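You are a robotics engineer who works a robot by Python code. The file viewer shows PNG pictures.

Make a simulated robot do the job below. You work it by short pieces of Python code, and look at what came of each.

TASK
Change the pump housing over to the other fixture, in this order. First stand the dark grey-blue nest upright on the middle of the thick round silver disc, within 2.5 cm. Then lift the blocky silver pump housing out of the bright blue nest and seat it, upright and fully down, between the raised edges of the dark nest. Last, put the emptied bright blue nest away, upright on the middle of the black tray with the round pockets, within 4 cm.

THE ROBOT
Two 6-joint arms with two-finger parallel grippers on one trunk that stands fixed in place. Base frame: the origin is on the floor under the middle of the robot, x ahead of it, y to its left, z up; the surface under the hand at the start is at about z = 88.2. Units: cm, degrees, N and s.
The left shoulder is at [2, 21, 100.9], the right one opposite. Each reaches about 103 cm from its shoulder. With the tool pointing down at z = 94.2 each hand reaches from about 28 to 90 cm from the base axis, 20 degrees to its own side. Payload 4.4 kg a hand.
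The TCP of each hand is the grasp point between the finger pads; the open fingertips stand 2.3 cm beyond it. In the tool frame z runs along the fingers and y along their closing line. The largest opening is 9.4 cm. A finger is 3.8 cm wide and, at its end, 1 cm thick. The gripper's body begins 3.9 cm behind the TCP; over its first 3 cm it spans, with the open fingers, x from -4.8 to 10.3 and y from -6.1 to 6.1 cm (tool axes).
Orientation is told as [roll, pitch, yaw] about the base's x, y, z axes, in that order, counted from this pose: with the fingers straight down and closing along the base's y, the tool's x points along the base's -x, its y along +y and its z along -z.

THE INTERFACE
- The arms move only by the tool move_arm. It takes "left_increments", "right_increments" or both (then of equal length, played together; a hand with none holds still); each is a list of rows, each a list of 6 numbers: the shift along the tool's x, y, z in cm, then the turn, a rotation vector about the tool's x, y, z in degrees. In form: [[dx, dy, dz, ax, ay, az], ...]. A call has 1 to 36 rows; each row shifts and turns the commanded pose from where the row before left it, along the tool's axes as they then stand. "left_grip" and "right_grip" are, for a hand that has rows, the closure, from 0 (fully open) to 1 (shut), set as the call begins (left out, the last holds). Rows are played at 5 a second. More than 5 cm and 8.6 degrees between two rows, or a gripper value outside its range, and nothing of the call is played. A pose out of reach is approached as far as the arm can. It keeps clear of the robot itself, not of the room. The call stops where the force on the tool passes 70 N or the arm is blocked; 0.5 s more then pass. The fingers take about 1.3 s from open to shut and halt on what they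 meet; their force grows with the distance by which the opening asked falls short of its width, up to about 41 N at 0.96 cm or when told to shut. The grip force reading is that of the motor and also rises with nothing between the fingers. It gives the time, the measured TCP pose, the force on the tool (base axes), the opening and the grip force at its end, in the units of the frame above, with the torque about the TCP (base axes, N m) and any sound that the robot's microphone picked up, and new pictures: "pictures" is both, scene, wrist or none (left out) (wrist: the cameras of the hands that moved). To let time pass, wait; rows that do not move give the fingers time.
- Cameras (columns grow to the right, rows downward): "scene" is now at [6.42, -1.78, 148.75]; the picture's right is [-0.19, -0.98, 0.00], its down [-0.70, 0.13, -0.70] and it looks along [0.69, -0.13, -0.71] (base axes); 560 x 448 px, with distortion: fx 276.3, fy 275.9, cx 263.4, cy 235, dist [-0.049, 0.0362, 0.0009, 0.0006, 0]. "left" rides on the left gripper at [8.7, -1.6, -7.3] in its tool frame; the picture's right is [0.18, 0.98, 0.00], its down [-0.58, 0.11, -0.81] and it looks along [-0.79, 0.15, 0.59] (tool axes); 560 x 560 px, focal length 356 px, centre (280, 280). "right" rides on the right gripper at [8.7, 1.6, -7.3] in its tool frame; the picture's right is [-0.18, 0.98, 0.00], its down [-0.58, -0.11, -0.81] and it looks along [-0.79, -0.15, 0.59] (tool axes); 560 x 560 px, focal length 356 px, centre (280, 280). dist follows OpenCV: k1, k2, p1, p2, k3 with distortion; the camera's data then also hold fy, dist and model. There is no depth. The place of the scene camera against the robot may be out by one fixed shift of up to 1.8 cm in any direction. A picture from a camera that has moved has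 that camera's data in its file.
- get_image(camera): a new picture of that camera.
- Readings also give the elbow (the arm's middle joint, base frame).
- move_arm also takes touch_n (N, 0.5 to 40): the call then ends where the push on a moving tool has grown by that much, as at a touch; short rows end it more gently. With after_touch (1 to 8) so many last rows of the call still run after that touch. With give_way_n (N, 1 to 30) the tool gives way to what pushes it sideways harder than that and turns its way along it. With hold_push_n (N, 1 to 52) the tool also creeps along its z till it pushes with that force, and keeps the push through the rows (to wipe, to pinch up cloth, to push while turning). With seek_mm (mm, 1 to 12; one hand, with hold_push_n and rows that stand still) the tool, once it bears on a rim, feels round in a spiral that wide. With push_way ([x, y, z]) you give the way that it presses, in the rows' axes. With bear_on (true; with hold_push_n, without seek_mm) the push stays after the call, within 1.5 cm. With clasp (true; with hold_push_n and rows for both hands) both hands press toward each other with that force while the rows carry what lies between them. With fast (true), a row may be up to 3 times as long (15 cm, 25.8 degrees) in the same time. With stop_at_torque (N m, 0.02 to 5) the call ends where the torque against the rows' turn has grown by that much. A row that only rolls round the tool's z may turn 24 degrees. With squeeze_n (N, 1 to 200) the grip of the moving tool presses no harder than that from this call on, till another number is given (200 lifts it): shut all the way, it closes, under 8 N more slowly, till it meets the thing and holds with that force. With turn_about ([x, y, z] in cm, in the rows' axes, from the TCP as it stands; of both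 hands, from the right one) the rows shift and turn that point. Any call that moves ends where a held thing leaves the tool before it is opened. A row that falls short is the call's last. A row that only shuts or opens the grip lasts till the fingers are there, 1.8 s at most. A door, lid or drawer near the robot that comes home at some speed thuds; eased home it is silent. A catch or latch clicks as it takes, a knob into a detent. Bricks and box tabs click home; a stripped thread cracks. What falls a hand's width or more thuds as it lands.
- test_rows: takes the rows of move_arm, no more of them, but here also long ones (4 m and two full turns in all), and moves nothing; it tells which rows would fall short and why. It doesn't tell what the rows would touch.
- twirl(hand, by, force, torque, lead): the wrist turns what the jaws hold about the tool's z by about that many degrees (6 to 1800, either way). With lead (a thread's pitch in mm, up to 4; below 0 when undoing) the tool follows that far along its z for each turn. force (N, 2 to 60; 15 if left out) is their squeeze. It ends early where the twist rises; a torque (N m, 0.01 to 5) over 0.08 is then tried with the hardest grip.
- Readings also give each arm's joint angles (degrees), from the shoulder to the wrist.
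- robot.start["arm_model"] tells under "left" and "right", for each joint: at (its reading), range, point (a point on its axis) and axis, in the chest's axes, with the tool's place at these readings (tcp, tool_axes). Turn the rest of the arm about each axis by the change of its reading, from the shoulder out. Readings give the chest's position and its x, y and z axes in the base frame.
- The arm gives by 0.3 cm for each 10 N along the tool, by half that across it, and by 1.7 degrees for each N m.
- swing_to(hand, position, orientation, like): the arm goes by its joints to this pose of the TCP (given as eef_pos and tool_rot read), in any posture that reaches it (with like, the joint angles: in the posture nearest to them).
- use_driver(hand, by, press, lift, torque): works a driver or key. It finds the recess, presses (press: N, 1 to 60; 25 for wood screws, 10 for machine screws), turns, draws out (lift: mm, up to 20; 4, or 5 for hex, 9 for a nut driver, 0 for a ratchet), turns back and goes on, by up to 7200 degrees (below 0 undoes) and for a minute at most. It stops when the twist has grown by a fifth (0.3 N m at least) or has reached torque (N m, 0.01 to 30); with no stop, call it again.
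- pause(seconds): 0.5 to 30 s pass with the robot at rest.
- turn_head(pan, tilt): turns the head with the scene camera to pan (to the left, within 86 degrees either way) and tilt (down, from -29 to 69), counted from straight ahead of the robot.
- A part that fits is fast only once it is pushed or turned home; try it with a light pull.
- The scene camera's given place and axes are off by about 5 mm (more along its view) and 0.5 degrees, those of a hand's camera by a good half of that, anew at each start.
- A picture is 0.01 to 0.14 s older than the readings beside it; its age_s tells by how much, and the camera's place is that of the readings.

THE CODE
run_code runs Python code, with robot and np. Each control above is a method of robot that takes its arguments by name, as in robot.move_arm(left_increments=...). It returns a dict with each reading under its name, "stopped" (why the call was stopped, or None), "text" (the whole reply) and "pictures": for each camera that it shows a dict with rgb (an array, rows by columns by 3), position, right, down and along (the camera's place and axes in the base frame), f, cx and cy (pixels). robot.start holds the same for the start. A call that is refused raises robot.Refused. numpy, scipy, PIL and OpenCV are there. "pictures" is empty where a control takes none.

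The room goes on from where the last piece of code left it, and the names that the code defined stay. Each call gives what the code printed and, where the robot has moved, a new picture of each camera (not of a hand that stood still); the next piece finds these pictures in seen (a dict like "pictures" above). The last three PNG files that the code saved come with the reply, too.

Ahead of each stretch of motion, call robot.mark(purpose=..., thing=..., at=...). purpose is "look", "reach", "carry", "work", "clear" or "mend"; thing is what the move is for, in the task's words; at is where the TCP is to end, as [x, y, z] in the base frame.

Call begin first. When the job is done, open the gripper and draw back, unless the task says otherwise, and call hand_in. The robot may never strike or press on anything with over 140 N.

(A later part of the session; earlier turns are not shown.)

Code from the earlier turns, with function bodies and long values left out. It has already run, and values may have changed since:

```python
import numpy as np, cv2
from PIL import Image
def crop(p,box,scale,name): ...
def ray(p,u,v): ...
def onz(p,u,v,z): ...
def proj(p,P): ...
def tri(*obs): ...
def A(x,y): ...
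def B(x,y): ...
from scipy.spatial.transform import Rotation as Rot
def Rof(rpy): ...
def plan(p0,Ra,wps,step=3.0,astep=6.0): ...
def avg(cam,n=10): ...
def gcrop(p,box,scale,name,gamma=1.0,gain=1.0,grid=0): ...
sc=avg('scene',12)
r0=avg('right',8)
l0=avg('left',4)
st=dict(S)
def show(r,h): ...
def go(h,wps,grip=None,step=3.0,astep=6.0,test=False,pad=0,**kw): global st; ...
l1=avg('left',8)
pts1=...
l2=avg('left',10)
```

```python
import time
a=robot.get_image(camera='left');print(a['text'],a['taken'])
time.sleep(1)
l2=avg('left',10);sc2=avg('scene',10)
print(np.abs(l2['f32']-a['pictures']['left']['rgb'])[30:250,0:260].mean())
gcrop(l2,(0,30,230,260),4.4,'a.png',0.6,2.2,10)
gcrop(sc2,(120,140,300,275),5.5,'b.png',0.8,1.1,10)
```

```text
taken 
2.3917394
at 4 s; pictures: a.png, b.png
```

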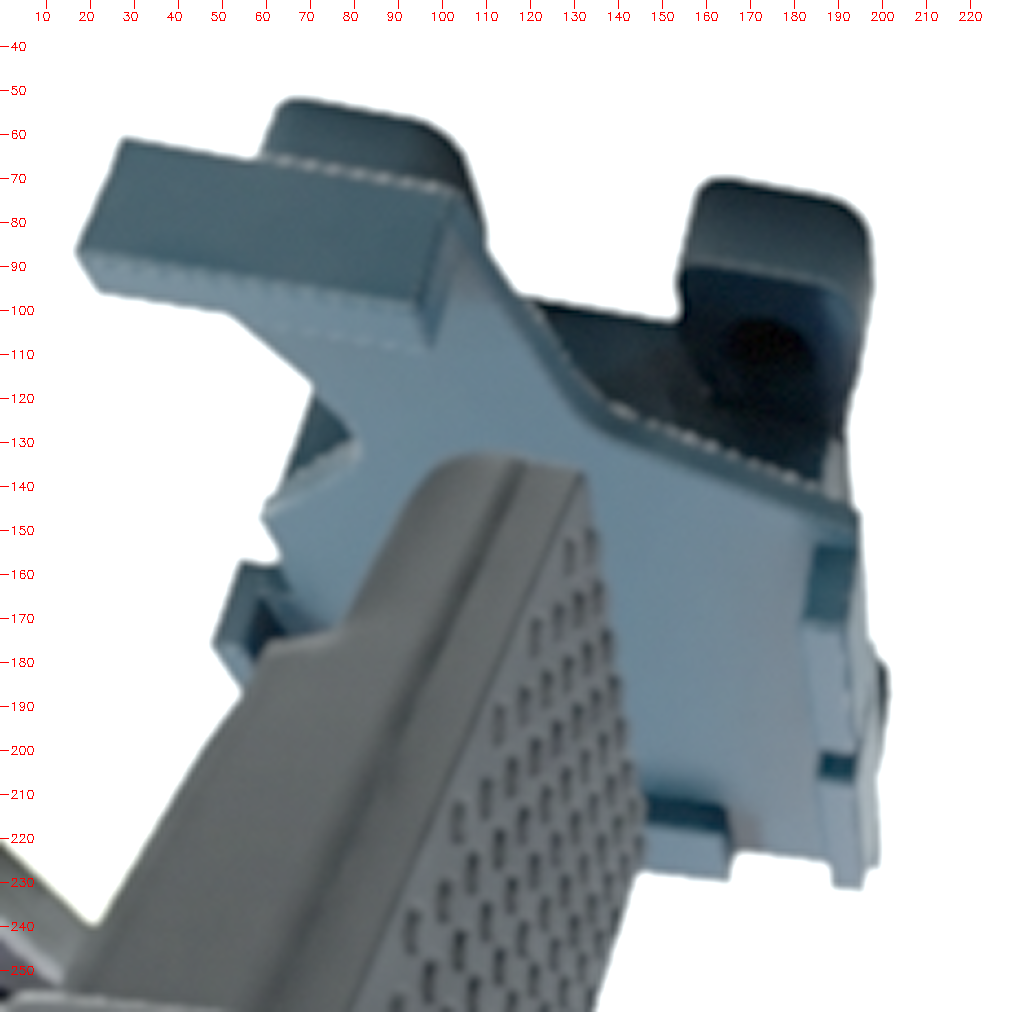

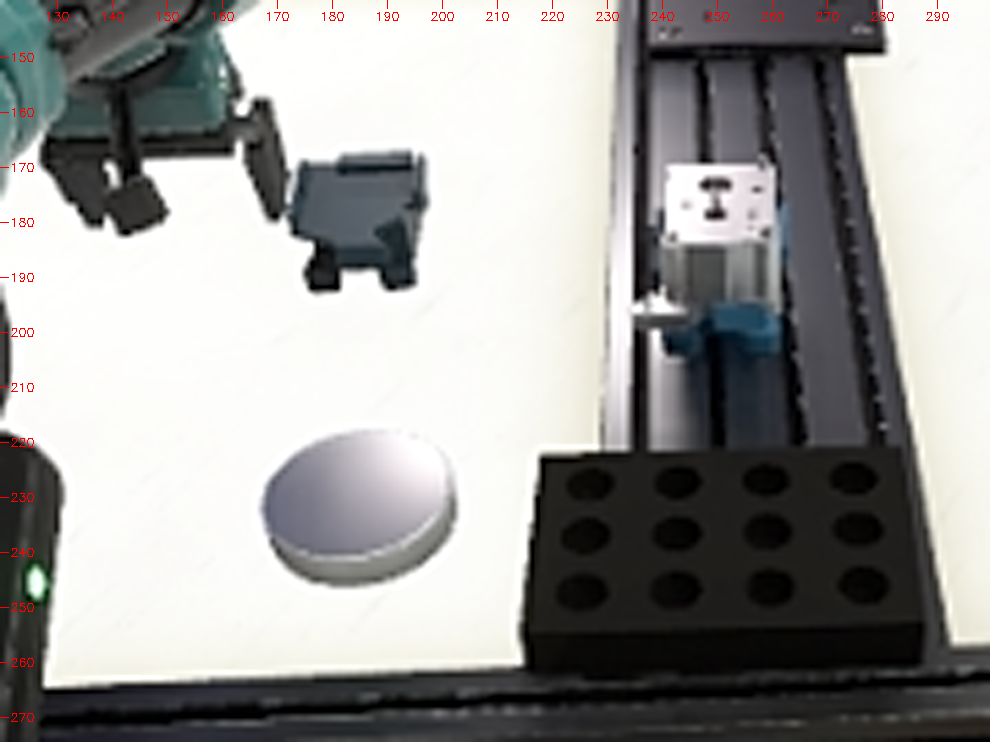

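```python
pts2=dict(farTL=(165,229),farTinL=(164.5,219),Lfar_o=(195.5,231.3),Lfar_i=(189,231),Lnear_o=(192.7,172),Lnear_i=(182.5,170.5),Rnear_o=(48,175.5),nearTL_o=(96.5,98),nearTR_o=(17,86.5),nearTR_i=(22,95.7),nearTL_i=(98,109))
for z in (92.5,93.5,94.5):
    print(z)
    for k,v in pts2.items(): print(' ',k,onz(l2,*v,z), onz(l1,*pts1[k],z) if k in pts1 else '')
print('feet',onz(l2,163,70,88.25),onz(l2,190,75,88.25),onz(l2,67,52,88.25))
for p in (-15,-20,-25,-30):
  for x in (91,93,95):
    print(p,x,end=' ');go('left',[((x-3,10,99),(0,p,-6)),((x,9.5,93),(0,p,-6))],test=True,step=4)
```

```text
92.5
  farTL [99.3  10.61 92.5 ] [95.55 18.95 92.5 ]
  farTinL [97.85 10.91 92.5 ] [94.02 19.13 92.5 ]
  Lfar_o [99.3  12.82 92.5 ] [95.05 21.54 92.5 ]
  Lfar_i [99.33 12.35 92.5 ] [94.99 21.05 92.5 ]
  Lnear_o [92.43 13.7  92.5 ] [88.51 22.23 92.5 ]
  Lnear_i [92.37 13.15 92.5 ] [88.48 21.77 92.5 ]
  Rnear_o [93.86  5.13 92.5 ] [90.01 13.88 92.5 ]
  nearTL_o [87.9  10.29 92.5 ] [84.2 19.1 92.5]
  nearTR_o [87.68  7.09 92.5 ] [83.92 15.91 92.5 ]
  nearTR_i [88.15  7.02 92.5 ] 
  nearTL_i [88.51 10.11 92.5 ] 
93.5
  farTL [97.44 11.2  93.5 ] [94.3  19.03 93.5 ]
  farTinL [96.11 11.48 93.5 ] [92.83 19.2  93.5 ]
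  Lfar_o [97.44 13.24 93.5 ] [93.81 21.5  93.5 ]
  Lfar_i [97.46 12.8  93.5 ] [93.76 21.03 93.5 ]
  Lnear_o [91.11 14.05 93.5 ] [87.57 22.16 93.5 ]
  Lnear_i [91.06 13.54 93.5 ] [87.53 21.72 93.5 ]
  Rnear_o [92.43  6.16 93.5 ] [88.99 14.18 93.5 ]
  nearTL_o [86.94 10.9  93.5 ] [83.44 19.17 93.5 ]
  nearTR_o [86.74  7.96 93.5 ] [83.18 16.12 93.5 ]
  nearTR_i [87.17  7.89 93.5 ] 
  nearTL_i [87.5  10.74 93.5 ] 
94.5
  farTL [95.57 11.79 94.5 ] [93.04 19.1  94.5 ]
  farTinL [94.36 12.04 94.5 ] [91.63 19.26 94.5 ]
  Lfar_o [95.57 13.65 94.5 ] [92.57 21.46 94.5 ]
  Lfar_i [95.6  13.25 94.5 ] [92.52 21.01 94.5 ]
  Lnear_o [89.8  14.39 94.5 ] [86.62 22.09 94.5 ]
  Lnear_i [89.75 13.93 94.5 ] [86.58 21.67 94.5 ]
  Rnear_o [91.    7.18 94.5 ] [87.98 14.48 94.5 ]
  nearTL_o [85.99 11.52 94.5 ] [82.69 19.24 94.5 ]
  nearTR_o [85.8   8.83 94.5 ] [82.43 16.33 94.5 ]
  nearTR_i [86.19  8.77 94.5 ] 
  nearTL_i [86.5  11.37 94.5 ] 
feet [89.72 12.   88.25] [89.87 13.39 88.25] [89.22  7.31 88.25]
-15 91 5 left hand would fall short: row 5 (row 5: the arm is stretched; short by 2.1 cm and 0.0 degrees; no clear posture reaches the last pose from here; it does with the tool turned by [-3.0, -30.0, 0.0] degrees about the base axes)
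-15 93 5 left hand would fall short: row 3, 4, 5 (row 3: the arm is stretched; short by 1.4 cm and 0.0 degrees; no clear posture reaches the last pose from here; it does with the tool turned by [-3.0, -30.0, 0.0] degrees about the base axes)
-15 95 5 left hand would fall short: row 2, 3, 4, 5 (row 2: the arm is stretched; short by 0.9 cm and 0.0 degrees; no clear posture reaches the last pose from here)
-20 91 5 every row is in reach
-20 93 5 left hand would fall short: row 5 (row 5: the arm is stretched; short by 3.0 cm and 0.0 degrees; no clear posture reaches the last pose from here; it does with the tool turned by [-3.0, -30.0, 0.0] degrees about the base axes)
-20 95 5 left hand would fall short: row 3, 4, 5 (row 3: the arm is stretched; short by 2.3 cm and 1.0 degrees; no clear posture reaches the last pose from here)
-25 91 5 every row is in reach
-25 93 5 every row is in reach
-25 95 5 left hand would fall short: row 4, 5 (row 4: the arm is stretched; short by 1.6 cm and 0.0 degrees; no clear posture reaches the last pose from here; it does with the tool turned by [-3.0, -30.0, 0.0] degrees about the base axes)
-30 91 5 every row is in reach
-30 93 5 every row is in reach
-30 95 5 left hand would fall short: row 5 (row 5: the arm is stretched; short by 0.3 cm and 0.0 degrees; no clear posture reaches the last pose from here; it does with the tool turned by [-3.0, -30.0, 0.0] degrees about the base axes)
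at 4 s; pictures: scene
```

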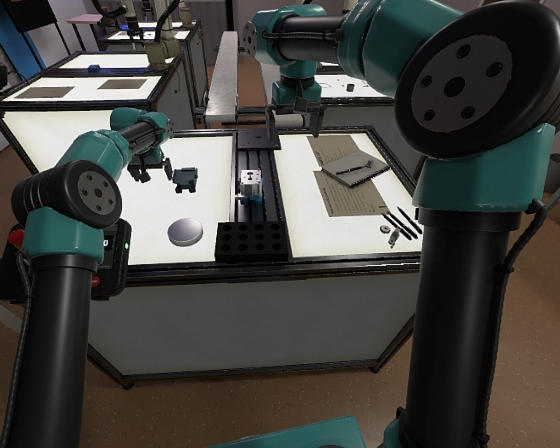

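```python
rpyN=(0,-27,-6.8);RN=Rof(rpyN)
gN=np.array([93.1,9.85,93.1]);pre=gN-5.8*RN[:,2]
print(pre);go('left',[(pre,rpyN),(gN,rpyN)],test=True)
robot.mark(purpose='reach',thing='dark grey-blue nest',at=[float(x) for x in pre])
r=go('left',[(pre,rpyN)],step=2.2)
time.sleep(0.5)
l3=avg('left',10)
gcrop(l3,(150,30,430,310),3.6,'a.png',0.6,2.0,10)
```

```text
[90.49 10.16 98.27]
6 every row is in reach
{'stopped': None, 'clock': 5.6, 'left_eef_pos': [90.55, 10.26, 98.09], 'left_tool_rot': [-0.1, -26.8, -6.7], 'left_wrist_force': [-1.1, -0.6, 0.0], 'left_wrist_torque': [0.04, 0.07, 0.0], 'left_gripper_width': 9.37, 'left_grip_force': 0.0, 'left_joint angles': [-14.0, 66.0, 0.0, 44.9, -28.2, 49.2, 17.4]}
at 6 s; pictures: scene, left, a.png
```

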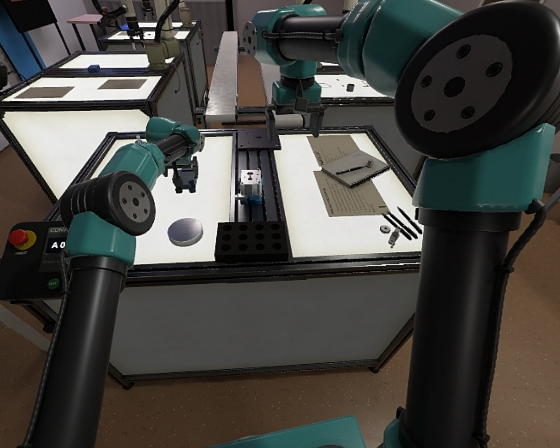

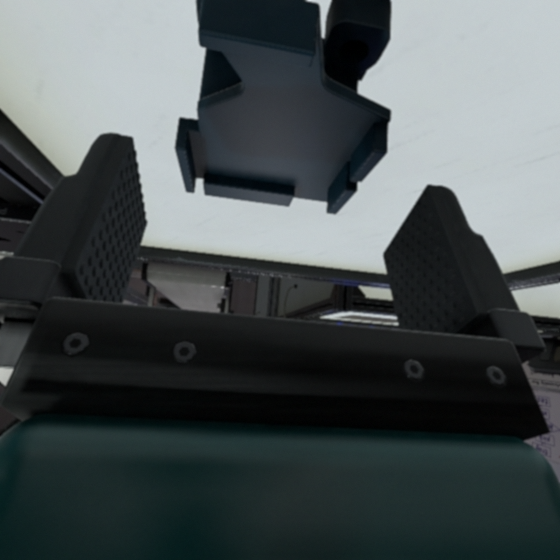

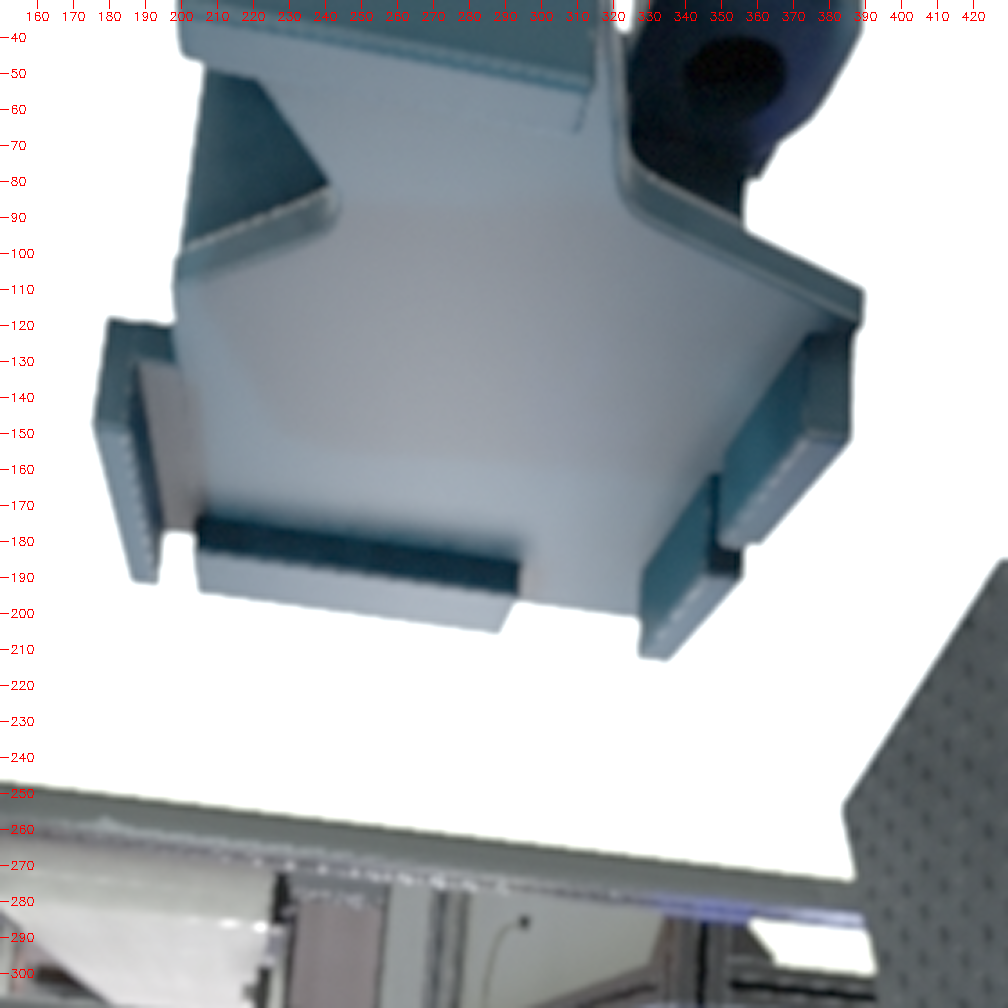

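```python
pts3=dict(farTL=(288,205),farTR=(205,193.8),farTinL=(293.5,194.5),farTinR=(204.5,182.3),Lfar_o=(335,212.8),Lfar_i=(327,211.5),Lnear_o=(386,151),Lnear_i=(373.5,149),Rnear_o=(176,147.5),Rnear_i=(185.5,148.5),Rfar_o=(186.5,191),Rfar_i=(193.3,191.5),nearTL_o=(313.5,53),nearTL_i=(310.5,66),nearTR_i=(200.5,45))
for k,v in pts3.items():
    print(k, tri((l2,*pts2[k]),(l3,*v)) if k in pts2 else '', onz(l3,*v,93.35))
gcrop(l3,(170,0,410,230),4.3,'a.png',0.5,2.5,10)
```

```text
farTL (array([98.66, 10.81, 92.89]), [0.04, 0.04]) [97.61 10.75 93.35]
farTR  [97.18  6.34 93.35]
farTinL (array([97.53, 11.01, 92.72]), [0.03, 0.03]) [96.16 10.93 93.35]
farTinR  [95.76  6.54 93.35]
Lfar_o (array([97.23, 13.28, 93.65]), [0.03, 0.03]) [98.08 13.42 93.35]
Lfar_i (array([97.26, 12.84, 93.62]), [0.02, 0.02]) [98.   12.95 93.35]
Lnear_o (array([91.36, 13.98, 93.35]), [0.03, 0.03]) [91.4  13.99 93.35]
Lnear_i (array([91.26, 13.48, 93.38]), [0.02, 0.02]) [91.35 13.5  93.35]
Rnear_o (array([92.86,  5.85, 93.23]), [0.03, 0.03]) [92.71  5.89 93.35]
Rnear_i  [92.71  6.27 93.35]
Rfar_o  [97.05  5.4  93.35]
Rfar_i  [97.03  5.75 93.35]
nearTL_o (array([87.3 , 10.7 , 93.22]), [0.07, 0.07]) [87.26 10.68 93.35]
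nearTL_i (array([87.64, 10.66, 93.39]), [0.02, 0.02]) [87.7  10.66 93.35]
nearTR_i (array([87.27,  7.82, 93.44]), [0.03, 0.03]) [87.41  7.78 93.35]
at 6 s; pictures: a.png
```

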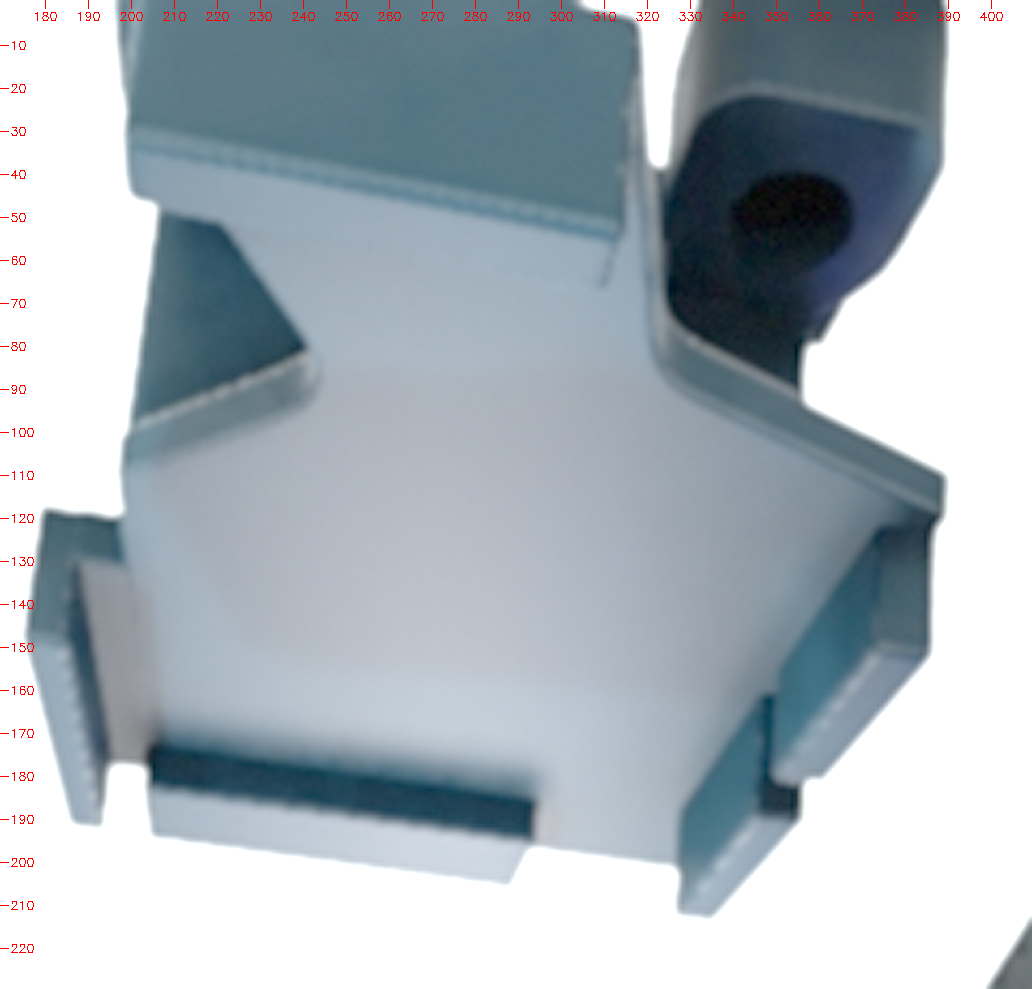

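```python
from scipy.optimize import least_squares
# known points -> scene pixels
K3=[((87.17,39.12,88.7),(99.4,205.1)),((84.94,40.61,88.69),(93.4,210.1)),((91.02,37.3,88.4),(108,198.5)),
    ((94.9,19.0,93.0),(158.3,175.6)),((94.4,14.45,93.0),(171,174.8)),((93.8,21.5,93.5),(150.2,176.8)),((87.7,22.17,93.35),(146.3,187)),((86.3,20.9,88.3),(154.2,201.3))]
for P,uv in K3: print(proj(sc,P),uv)
def adj(p,x):
    q=dict(p);Rr=Rot.from_rotvec(np.radians(x[3:6])).as_matrix();q['position']=p['position']+x[:3]
    for k in('right','down','along'):q[k]=Rr@p[k]
    return q
def res(x):
    q=adj(sc,x);o=[(proj(q,P)[0]-uv)/0.6 for P,uv in K3]
    e=[]
    for a,b in [(A(650,218),B(420,682)),(A(650,244),B(457,548)),(A(592,328),B(680,248))]:
        e.append(tri((q,*a),(r0,*b))[1][0]/0.1)
    return np.r_[np.ravel(o),e,x[:3]/1.1,x[3:]/0.4]
f=least_squares(res,np.zeros(6),diff_step=None,x_scale=1,jac='3-point',method='trf')
xs=f.x;print(xs,res(xs));scA=adj(sc,xs)
gcrop(sc,(160,210,210,255),18,'a.png',1,1,5)
gcrop(l0,(0,0,70,60),12,'b.png',1,1.2,10)
```

```text
[[101.96 207.93]] (99.4, 205.1)
[[ 95.88 212.71]] (93.4, 210.1)
[[110.09 201.03]] (108, 198.5)
[[160.39 178.07]] (158.3, 175.6)
[[173.26 177.43]] (171, 174.8)
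[[152.55 179.41]] (150.2, 176.8)
[[148.92 190.14]] (146.3, 187)
[[156.48 203.9 ]] (154.2, 201.3)
[-0.52 -0.52 -0.57 -0.04  0.13 -0.05] [ 0.18  0.22 -0.03 -0.19 -0.48 -0.18 -0.25 -0.28  0.09 -0.    0.12 -0.1
  0.43  0.67 -0.   -0.08  0.3   0.4   0.3  -0.47 -0.47 -0.52 -0.1   0.32
 -0.11]
at 6 s; pictures: a.png, b.png
```

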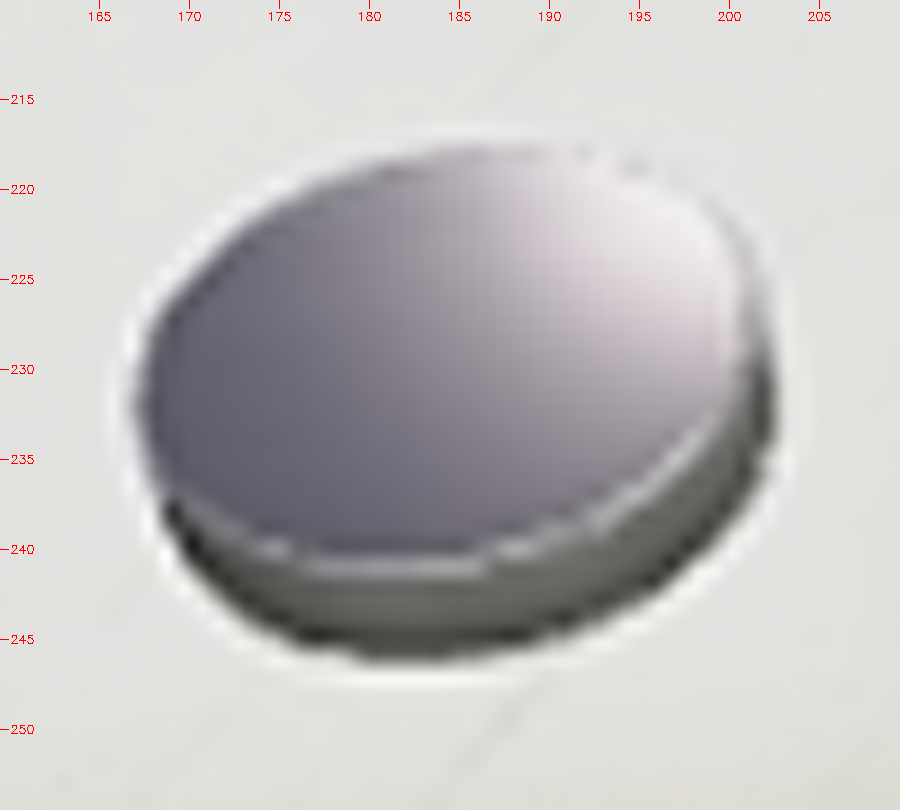

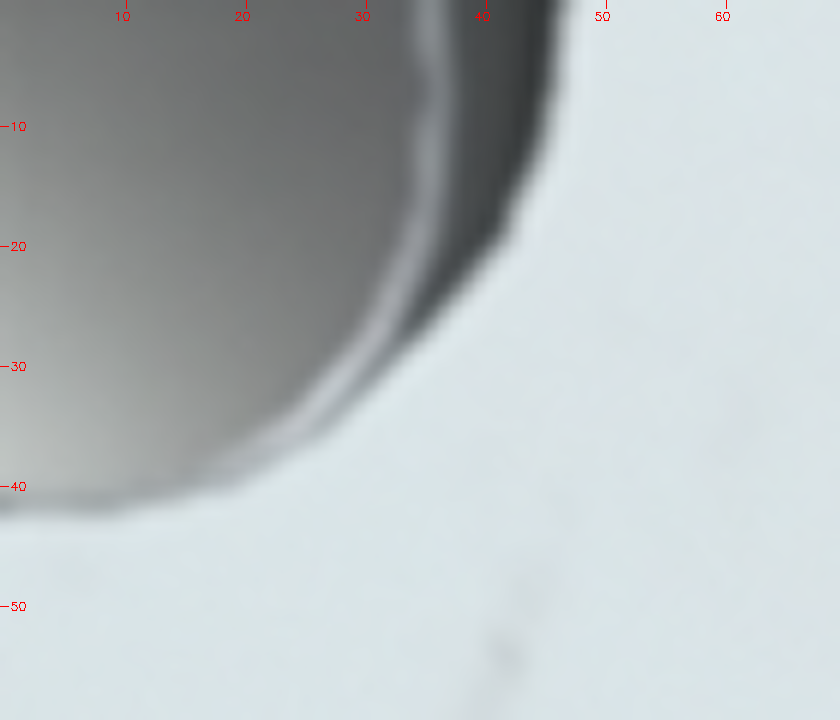

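```python
top=[(sc,167,232),(sc,169.5,225),(sc,175,220.7),(sc,181,218.3),(sc,188,217.4),(sc,196,219),(sc,200.3,223.5),(sc,200.7,230),(sc,196.5,236),(sc,190,239.7),(sc,181,241.2),(sc,173,239.7),(l0,36.5,5),(l0,35.5,18),(l0,30,30),(l0,20,39),(l0,5,42.3)]
bot=[(sc,182,246.3),(sc,175,244.8),(sc,190,245),(sc,197,241.5),(sc,202,235.5),(l0,46.5,2),(l0,45,12),(l0,42,20)]
def rs(x):
    o=[]
    for L,z in((top,x[3]),(bot,88.3)):
        for p,u,v in L:
            P=onz(scA if p is sc else p,u,v,z);o.append(np.hypot(*(P[:2]-x[:2]))-x[2])
    return o
f=least_squares(rs,[68,10,5,90.5]);print(f.x,np.array(rs(f.x)));disc=f.x
print('feet', onz(l3,335,0,88.3), [onz(l3,353,49,z) for z in (89,89.5,90)], tri((l3,353,49),(l2,174,108)))
gN=np.array([93.15,9.84,93.1]);rpyN=(0,-27,-6.0)
robot.mark(purpose='reach',thing='dark grey-blue nest',at=[float(x) for x in gN])
r=go('left',[(gN,rpyN)],step=1.2,touch_n=8)
```

```text
[68.02  9.89  5.07 90.52] [ 0.04  0.08  0.01 -0.02 -0.02  0.04 -0.11 -0.06  0.06  0.09  0.03  0.04
 -0.11 -0.07 -0.03  0.07  0.14 -0.   -0.02 -0.06 -0.03  0.01 -0.09 -0.03
  0.05]
feet [90.27 11.55 88.3 ] [array([91.58, 12.58, 89.  ]), array([91.05, 12.47, 89.5 ]), array([90.53, 12.36, 90.  ])] (array([91.07, 12.48, 89.44]), [0.03, 0.03])
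{'stopped': None, 'clock': 8.4, 'left_eef_pos': [93.05, 9.71, 93.15], 'left_tool_rot': [0.2, -27.2, -6.0], 'left_wrist_force': [-0.3, 0.5, -0.5], 'left_wrist_torque': [0.03, 0.01, -0.03], 'left_gripper_width': 9.37, 'left_grip_force': 0.0, 'left_joint angles': [-12.9, 75.1, 0.0, 32.2, -27.2, 51.6, 15.2]}
at 8 s; pictures: scene, left
```

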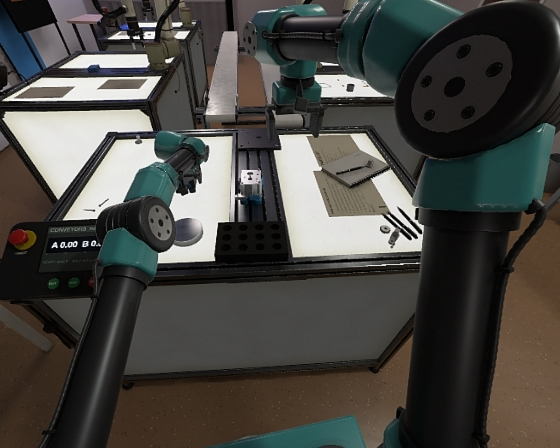

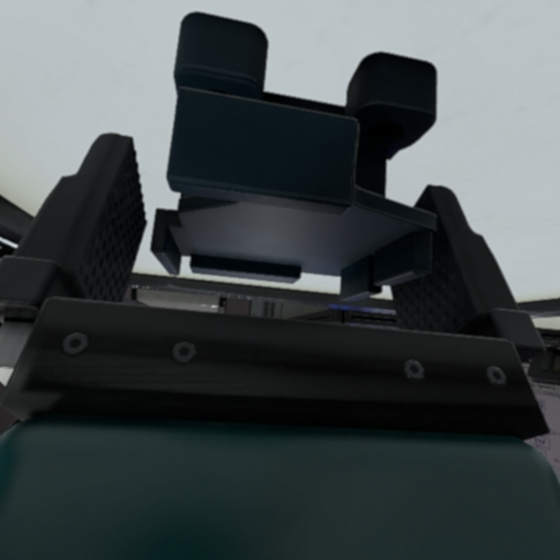

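```python
l4=avg('left',6)
print('far-left foot', [onz(l2,200,179,z) for z in (88.3,88.6)], onz(l2,201,188,89.45), 'l0', onz(l0,146,212,88.3))
print('near feet',onz(l4,187,13,88.3),onz(l4,255,25,88.3),onz(l4,375,52,88.3),onz(l4,428,61,88.3))
robot.mark(purpose='reach',thing='dark grey-blue nest',at=st['left_eef_pos'])
r=robot.move_arm(left_increments=[[0.]*6],left_grip=1.0,squeeze_n=30);st.update(r);show(r,'left')
```

```text
far-left foot [array([98.73, 12.69, 88.3 ]), array([98.32, 12.79, 88.6 ])] [98.24 12.98 89.45] l0 [94.82 20.37 88.3 ]
near feet [89.08  6.99 88.3 ] [89.17  8.58 88.3 ] [89.53 11.6  88.3 ] [89.61 13.01 88.3 ]
{'stopped': None, 'clock': 9.6, 'left_eef_pos': [93.04, 9.7, 93.16], 'left_tool_rot': [0.2, -27.2, -6.0], 'left_wrist_force': [-0.7, -0.1, 0.7], 'left_wrist_torque': [0.01, 0.0, -0.01], 'left_gripper_width': 8.09, 'left_grip_force': 24.1, 'left_joint angles': [-12.9, 75.1, 0.0, 32.3, -27.2, 51.5, 15.2]}
at 10 s; pictures: scene, left
```

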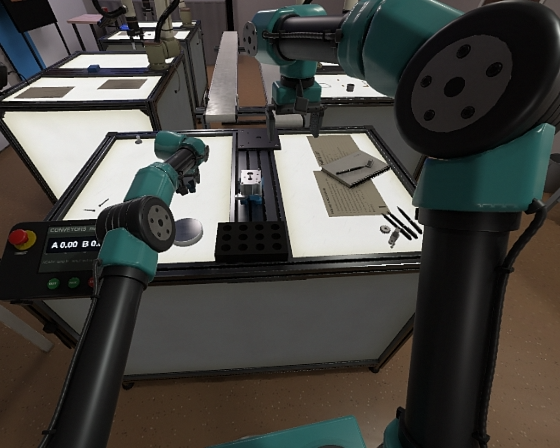

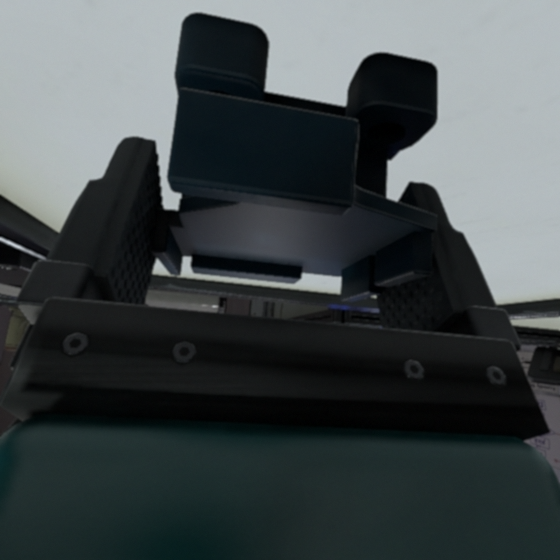

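```python
gcrop(l2,(170,150,220,240),10,'a.png',0.7,1.5,10)
sc2A=adj(sc2,xs)
a=gcrop(sc,(140,168,182,208),12,None,0.7,1.1,5);b=gcrop(sc2,(164,160,206,200),12,None,0.7,1.1,5)
Image.fromarray(np.hstack([a,b])).save('b.png')
gcrop(l0,(130,155,160,245),10,'c.png',0.7,1.5,10)
sh=np.array([3.5,-8.3,0])
for z in (88.3,89.45):
    print(z,'sc',[onz(scA,*uv,z)+sh for uv in [(173.5,179),(175.3,182.5),(175,185)]])
    print(z,'l2',[onz(l2,*uv,z) for uv in [(198,177),(201,184),(201,192),(199.5,205)]])
    print(z,'l0',[onz(l0,*uv,z)+sh for uv in [(146,212),(148.5,217),(147.5,222),(145.5,228)]])
```

```text
88.3 sc [array([102.3 ,   6.51,  88.3 ]), array([99.82,  5.74, 88.3 ]), array([98.2,  5.8, 88.3])]
88.3 l2 [array([98.51, 12.57, 88.3 ]), array([99.35, 12.68, 88.3 ]), array([100.43,  12.53,  88.3 ]), array([102.36,  12.14,  88.3 ])]
88.3 l0 [array([98.32, 12.07, 88.3 ]), array([99.29, 12.32, 88.3 ]), array([100.4 ,  12.06,  88.3 ]), array([101.8 ,  11.61,  88.3 ])]
89.45 sc [array([100.52,   6.18,  89.45]), array([98.08,  5.43, 89.45]), array([96.5 ,  5.48, 89.45])]
89.45 l2 [array([96.95, 12.95, 89.45]), array([97.74, 13.05, 89.45]), array([98.74, 12.91, 89.45]), array([100.54,  12.55,  89.45])]
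89.45 l0 [array([97.15, 12.45, 89.45]), array([98.1 , 12.69, 89.45]), array([99.18, 12.43, 89.45]), array([100.54,  12.  ,  89.45])]
at 10 s; pictures: a.png, b.png, c.png
```

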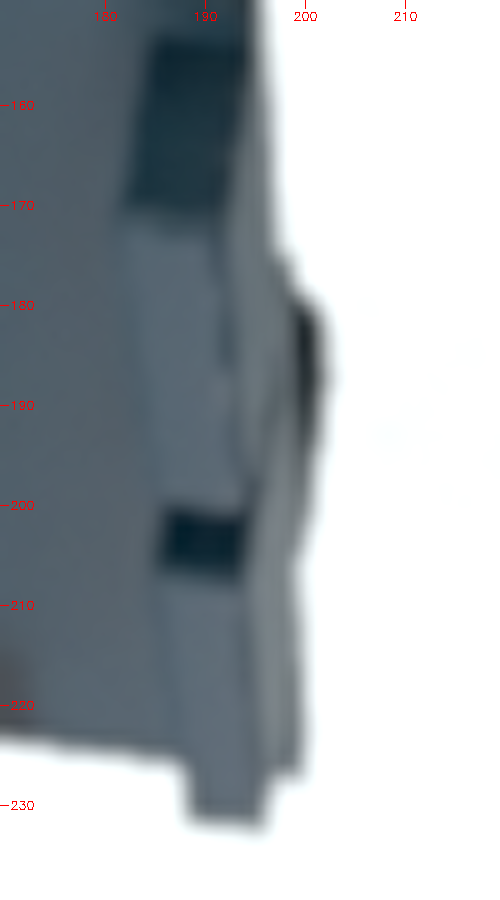

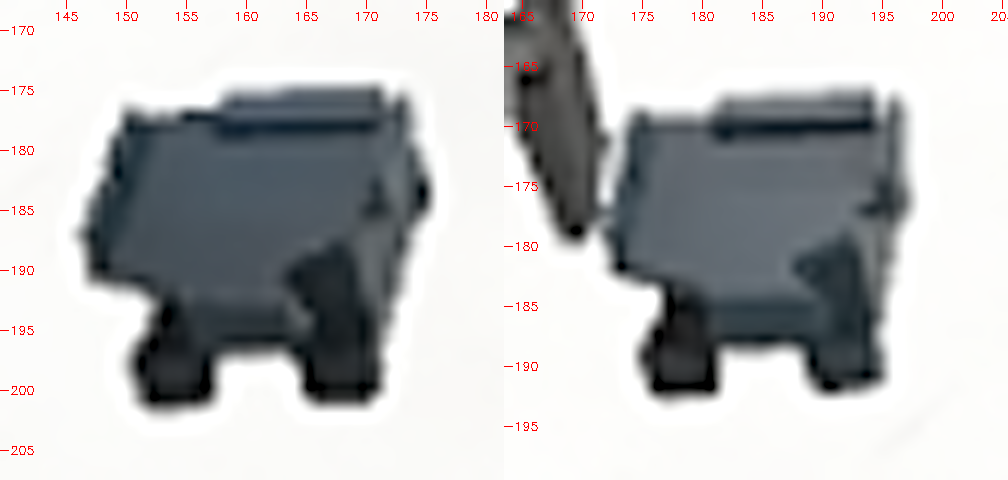

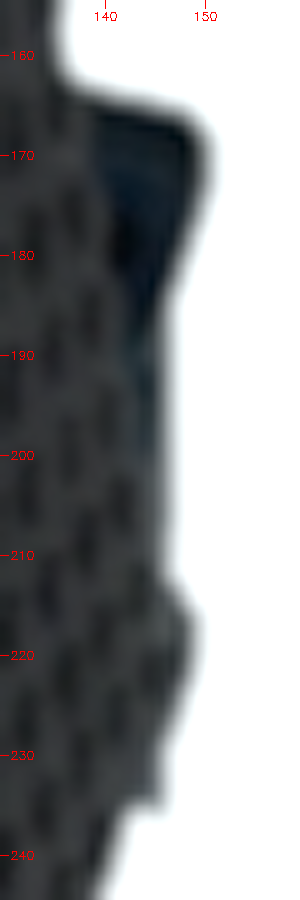

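```python
rpyN=tuple(st['left_tool_rot'])
pN=np.array([66.86,10.04,95.38])
wps=[((92.6,9.7,95.2),rpyN,2.1),((90.5,9.75,97.3),rpyN),((86,9.8,98.4),rpyN),((71,10.0,98.4),rpyN,3.8),((68.0,10.04,97.9),rpyN),(pN+[0,0,1.2],rpyN,1.8)]
go('left',wps,test=True)
robot.mark(purpose='carry',thing='dark grey-blue nest',at=[float(x) for x in pN])
r=go('left',wps)
```

```text
11 every row is in reach
{'stopped': None, 'clock': 12.3, 'left_eef_pos': [67.03, 10.08, 96.73], 'left_tool_rot': [0.1, -27.2, -6.0], 'left_wrist_force': [-0.2, -0.8, -1.5], 'left_wrist_torque': [0.0, 0.01, 0.03], 'left_gripper_width': 8.09, 'left_grip_force': 24.5, 'left_joint angles': [-14.6, 36.9, 0.0, 115.0, -79.2, 22.0, 77.6]}
at 12 s; pictures: scene, left
```

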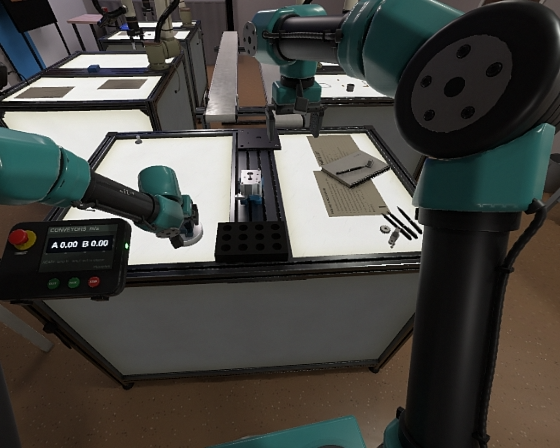

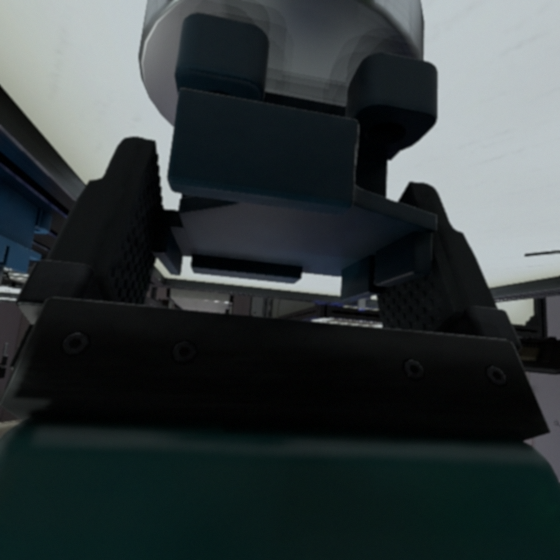

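```python
print(st['left_elbow'])
l5=avg('left',6)
def circ(c,r,z,n=90):
    t=np.linspace(0,2*np.pi,n);return np.c_[c[0]+r*np.cos(t),c[1]+r*np.sin(t),np.full(n,z)]
def overlay(p,box,scale,name,lines,gamma=0.7,gain=1.3):
    a=gcrop(p,box,scale,None,gamma,gain,20)
    for L,col in lines:
        uv=(proj(p,L)-box[:2]+.5)*scale
        cv2.polylines(a,[uv.astype(np.int32)],False,col,1,cv2.LINE_AA)
    Image.fromarray(a).save(name)
overlay(l5,(110,0,460,200),3,'a.png',[(circ(disc,disc[2],disc[3]),(255,0,0))])
print('pendant', [onz(scA,*uv,z) for uv,z in [((126,219),105),((130,225),104),((124,292),96)]])
```

```text
[32.71, 25.57, 136.46]
pendant [array([ 58.33,  20.4 , 105.  ]), array([ 57.18,  19.66, 104.  ]), array([44.23, 21.81, 96.  ])]
at 12 s; pictures: a.png
```

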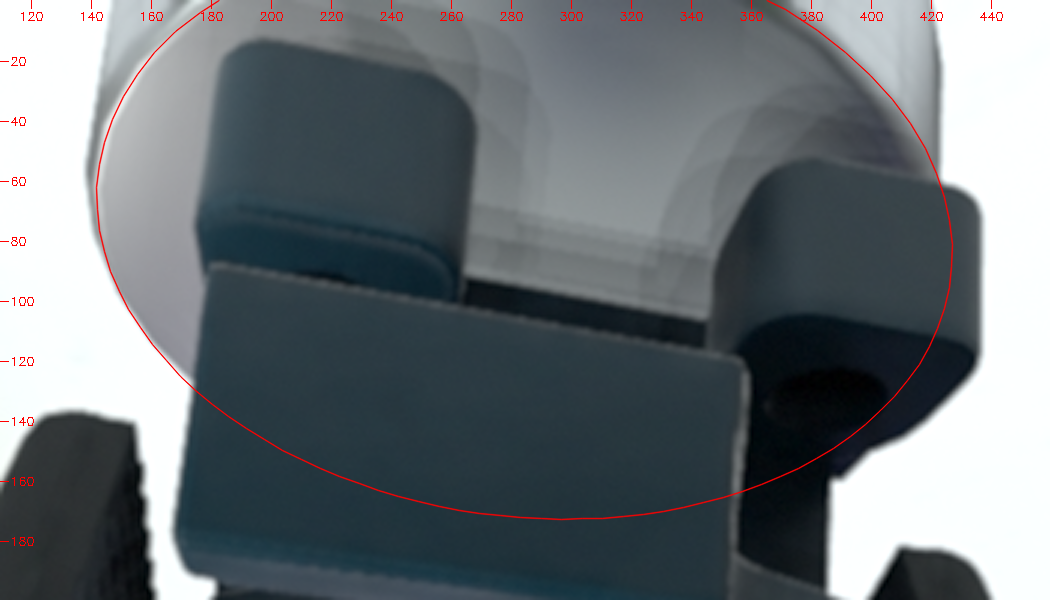

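```python
robot.mark(purpose='carry',thing='dark grey-blue nest',at=[float(x) for x in pN])
r=go('left',[(pN+[0,0,0.4],rpyN,0.5),(pN+[0,0,-0.5],rpyN,0.2)],touch_n=4)
print(r['text'])
```

```text
{'stopped': "stopped in row 5 (left hand): the force on the tool changed by as much as was asked; the commanded pose now lies on the row's line, as far along as the tool got", 'clock': 13.8, 'left_eef_pos': [66.86, 10.03, 95.55], 'left_tool_rot': [0.1, -27.2, -5.9], 'left_wrist_force': [-0.2, 1.0, 0.4], 'left_wrist_torque': [-0.02, 0.02, 0.04], 'left_gripper_width': 8.09, 'left_grip_force': 24.7, 'left_joint angles': [-13.8, 37.7, 0.0, 115.8, -83.6, 21.5, 81.6]}
clock: 13.8
left_eef_pos: [66.86, 10.03, 95.55]
left_tool_rot: [0.1, -27.2, -5.9]
left_wrist_force: [-0.2, 1.0, 0.4]
left_wrist_torque: [-0.02, 0.02, 0.04]
left_gripper_width: 8.09
left_grip_force: 24.7
left_joint angles: [-13.8, 37.7, 0.0, 115.8, -83.6, 21.5, 81.6]
left_elbow: [32.71, 25.67, 135.77]
right_eef_pos: [65.45, -20.73, 121.14]
right_tool_rot: [-0.1, 0.0, 0.0]
right_wrist_force: [-0.1, -0.6, -0.7]
right_wrist_torque: [0.03, 0.01, 0.03]
right_gripper_width: 9.41
right_grip_force: 0.0
right_joint angles: [-17.7, 30.0, 0.0, 74.1, -19.2, 82.7, 21.4]
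right_elbow: [27.74, -26.38, 139.63]
left joints allow a turn about the tool's z of: [250.0, -90.0]
chest position: [-0.02, -0.03, 100.72]
chest axes: [[1.0, 0.0, 0.0], [0.0, 1.0, 0.0], [0.0, 0.0, 1.0]]
head pan, tilt: [-10.7, 45.6]
stopped in row 5 (left hand): the force on the tool changed by as much as was asked; the commanded pose now lies on the row's line, as far along as the tool got
at 14 s; pictures: scene, left
```

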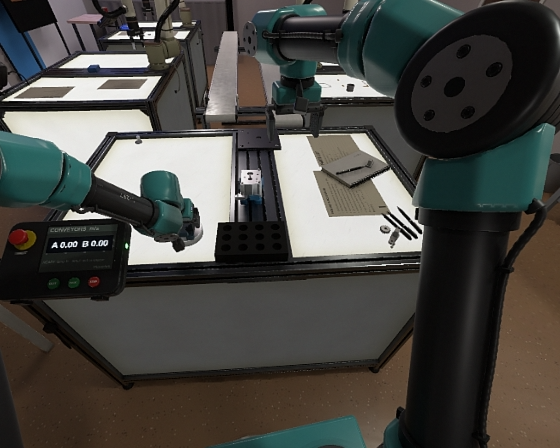

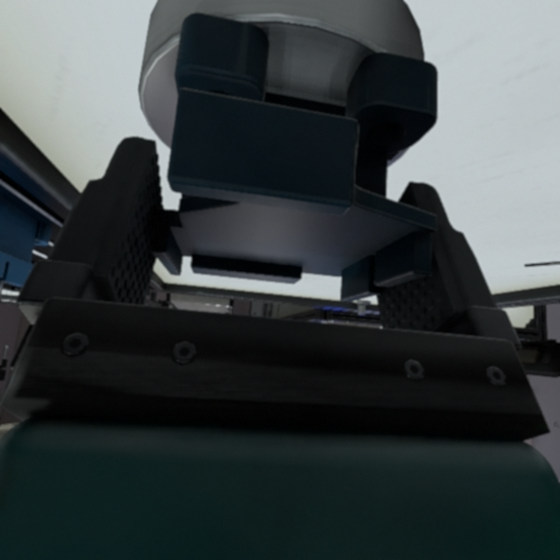

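```python
RN=Rof(st['left_tool_rot']);p=np.array(st['left_eef_pos'])
back=p-5.5*RN[:,2]+np.array([0,0,3.5])
robot.mark(purpose='clear',thing='dark grey-blue nest',at=[float(x) for x in back])
r=robot.move_arm(left_increments=[[0.]*6],left_grip=0.0);st.update(r);show(r,'left')
l6=avg('left',3)
r=go('left',[(p-4*RN[:,2],RN,2.0),(back,(0,-20,-6),2.5)])
l7=avg('left',10)
gcrop(l7,(150,0,410,200),4,'a.png',0.6,2.0,10)
for n,a,b in [('big',A(650,218),B(420,682)),('shaft',A(650,244),B(457,548)),('ear',A(592,328),B(680,248))]: print(n,tri((scA,*a),(r0,*b)))
```

```text
{'stopped': None, 'clock': 14.3, 'left_eef_pos': [66.86, 10.04, 95.54], 'left_tool_rot': [0.1, -27.2, -5.9], 'left_wrist_force': [-0.2, -0.2, -0.3], 'left_wrist_torque': [-0.02, -0.03, -0.03], 'left_gripper_width': 9.41, 'left_grip_force': 0.1, 'left_joint angles': [-13.8, 37.7, 0.0, 115.8, -83.6, 21.5, 81.6]}
{'stopped': None, 'clock': 15.8, 'left_eef_pos': [64.36, 10.07, 103.96], 'left_tool_rot': [-0.2, -20.1, -5.9], 'left_wrist_force': [-0.6, 0.9, 0.1], 'left_wrist_torque': [-0.03, 0.0, 0.02], 'left_gripper_width': 9.41, 'left_grip_force': 0.1, 'left_joint angles': [-21.2, 31.4, 0.0, 108.8, -43.9, 34.4, 47.4]}
big (array([ 80.91, -12.13,  98.93]), [0.03, 0.03])
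shaft (array([ 77.85, -11.68,  99.05]), [0.04, 0.04])
ear (array([74.8 , -7.39, 95.46]), [0.03, 0.03])
at 16 s; pictures: scene, left, a.png
```

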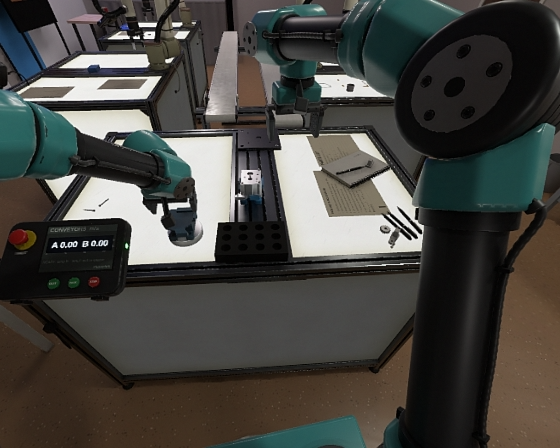

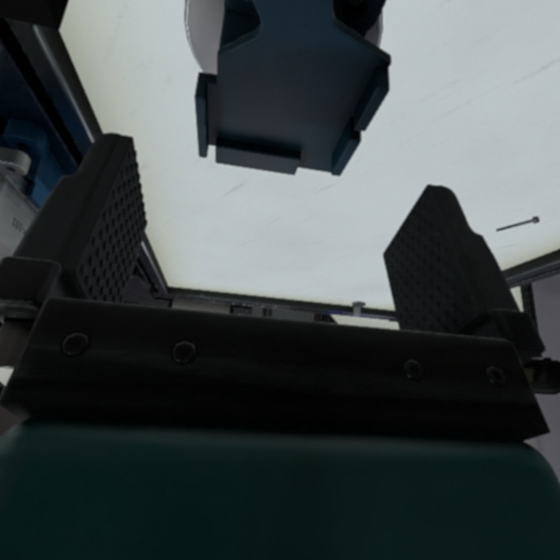

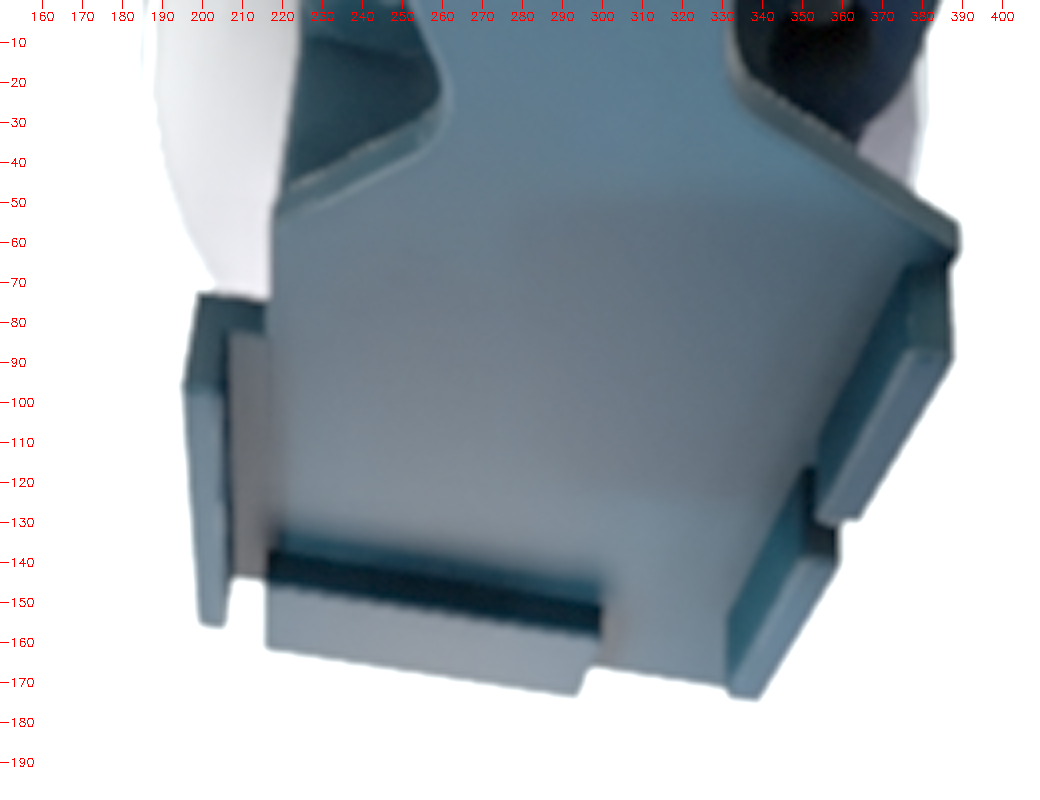

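```python
def line(h,q,rpy,n):
    p=np.array(st[h+'_eef_pos']);R=Rof(st[h+'_tool_rot']);Rb=Rof(rpy)
    rv=Rot.from_matrix(R.T@Rb).as_rotvec();d=(np.array(q,float)-p)/n;rows=[]
    for i in range(n):
        rows.append([float(x) for x in list(R.T@d)+list(np.degrees(rv/n))]);R=R@Rot.from_rotvec(rv/n).as_matrix()
    return rows
L=line('left',(66,31,118),(0,-5,-3),8);Rr=line('right',(74.5,-11.2,108),(0,0,-8.5),8)
print(robot.test_rows(left_increments=L,right_increments=Rr)['text'])
robot.mark(purpose='reach',thing='blocky silver pump housing',at=[74.5,-11.2,108])
r=robot.move_arm(left_increments=L,right_increments=Rr);st.update(r);show(r,'left');show(r,'right')
time.sleep(0.5)
r1=avg('right',10);sc3=avg('scene',10)
gcrop(r1,(170,30,400,280),4.2,'a.png',0.7,1.2,10)
gcrop(sc3,(150,150,300,275),6.5,'b.png',0.7,1.1,10)
```

```text
every row is in reach
{'stopped': None, 'clock': 17.8, 'left_eef_pos': [65.63, 31.02, 118.16], 'left_tool_rot': [0.3, -4.9, -2.9], 'left_wrist_force': [0.3, -0.3, 0.5], 'left_wrist_torque': [-0.01, 0.03, -0.01], 'left_gripper_width': 9.41, 'left_grip_force': 0.1, 'left_joint angles': [-8.5, 26.3, 0.0, 79.9, -21.6, 72.9, 11.0]}
{'stopped': None, 'clock': 17.8, 'right_eef_pos': [74.67, -11.04, 108.1], 'right_tool_rot': [0.2, 0.3, -8.5], 'right_wrist_force': [-0.1, 0.1, -0.3], 'right_wrist_torque': [0.01, -0.02, -0.04], 'right_gripper_width': 9.41, 'right_grip_force': 0.1, 'right_joint angles': [-18.9, 48.6, 0.0, 63.3, -19.3, 75.9, 33.5]}
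at 18 s; pictures: scene, right, left, a.png, b.png
```

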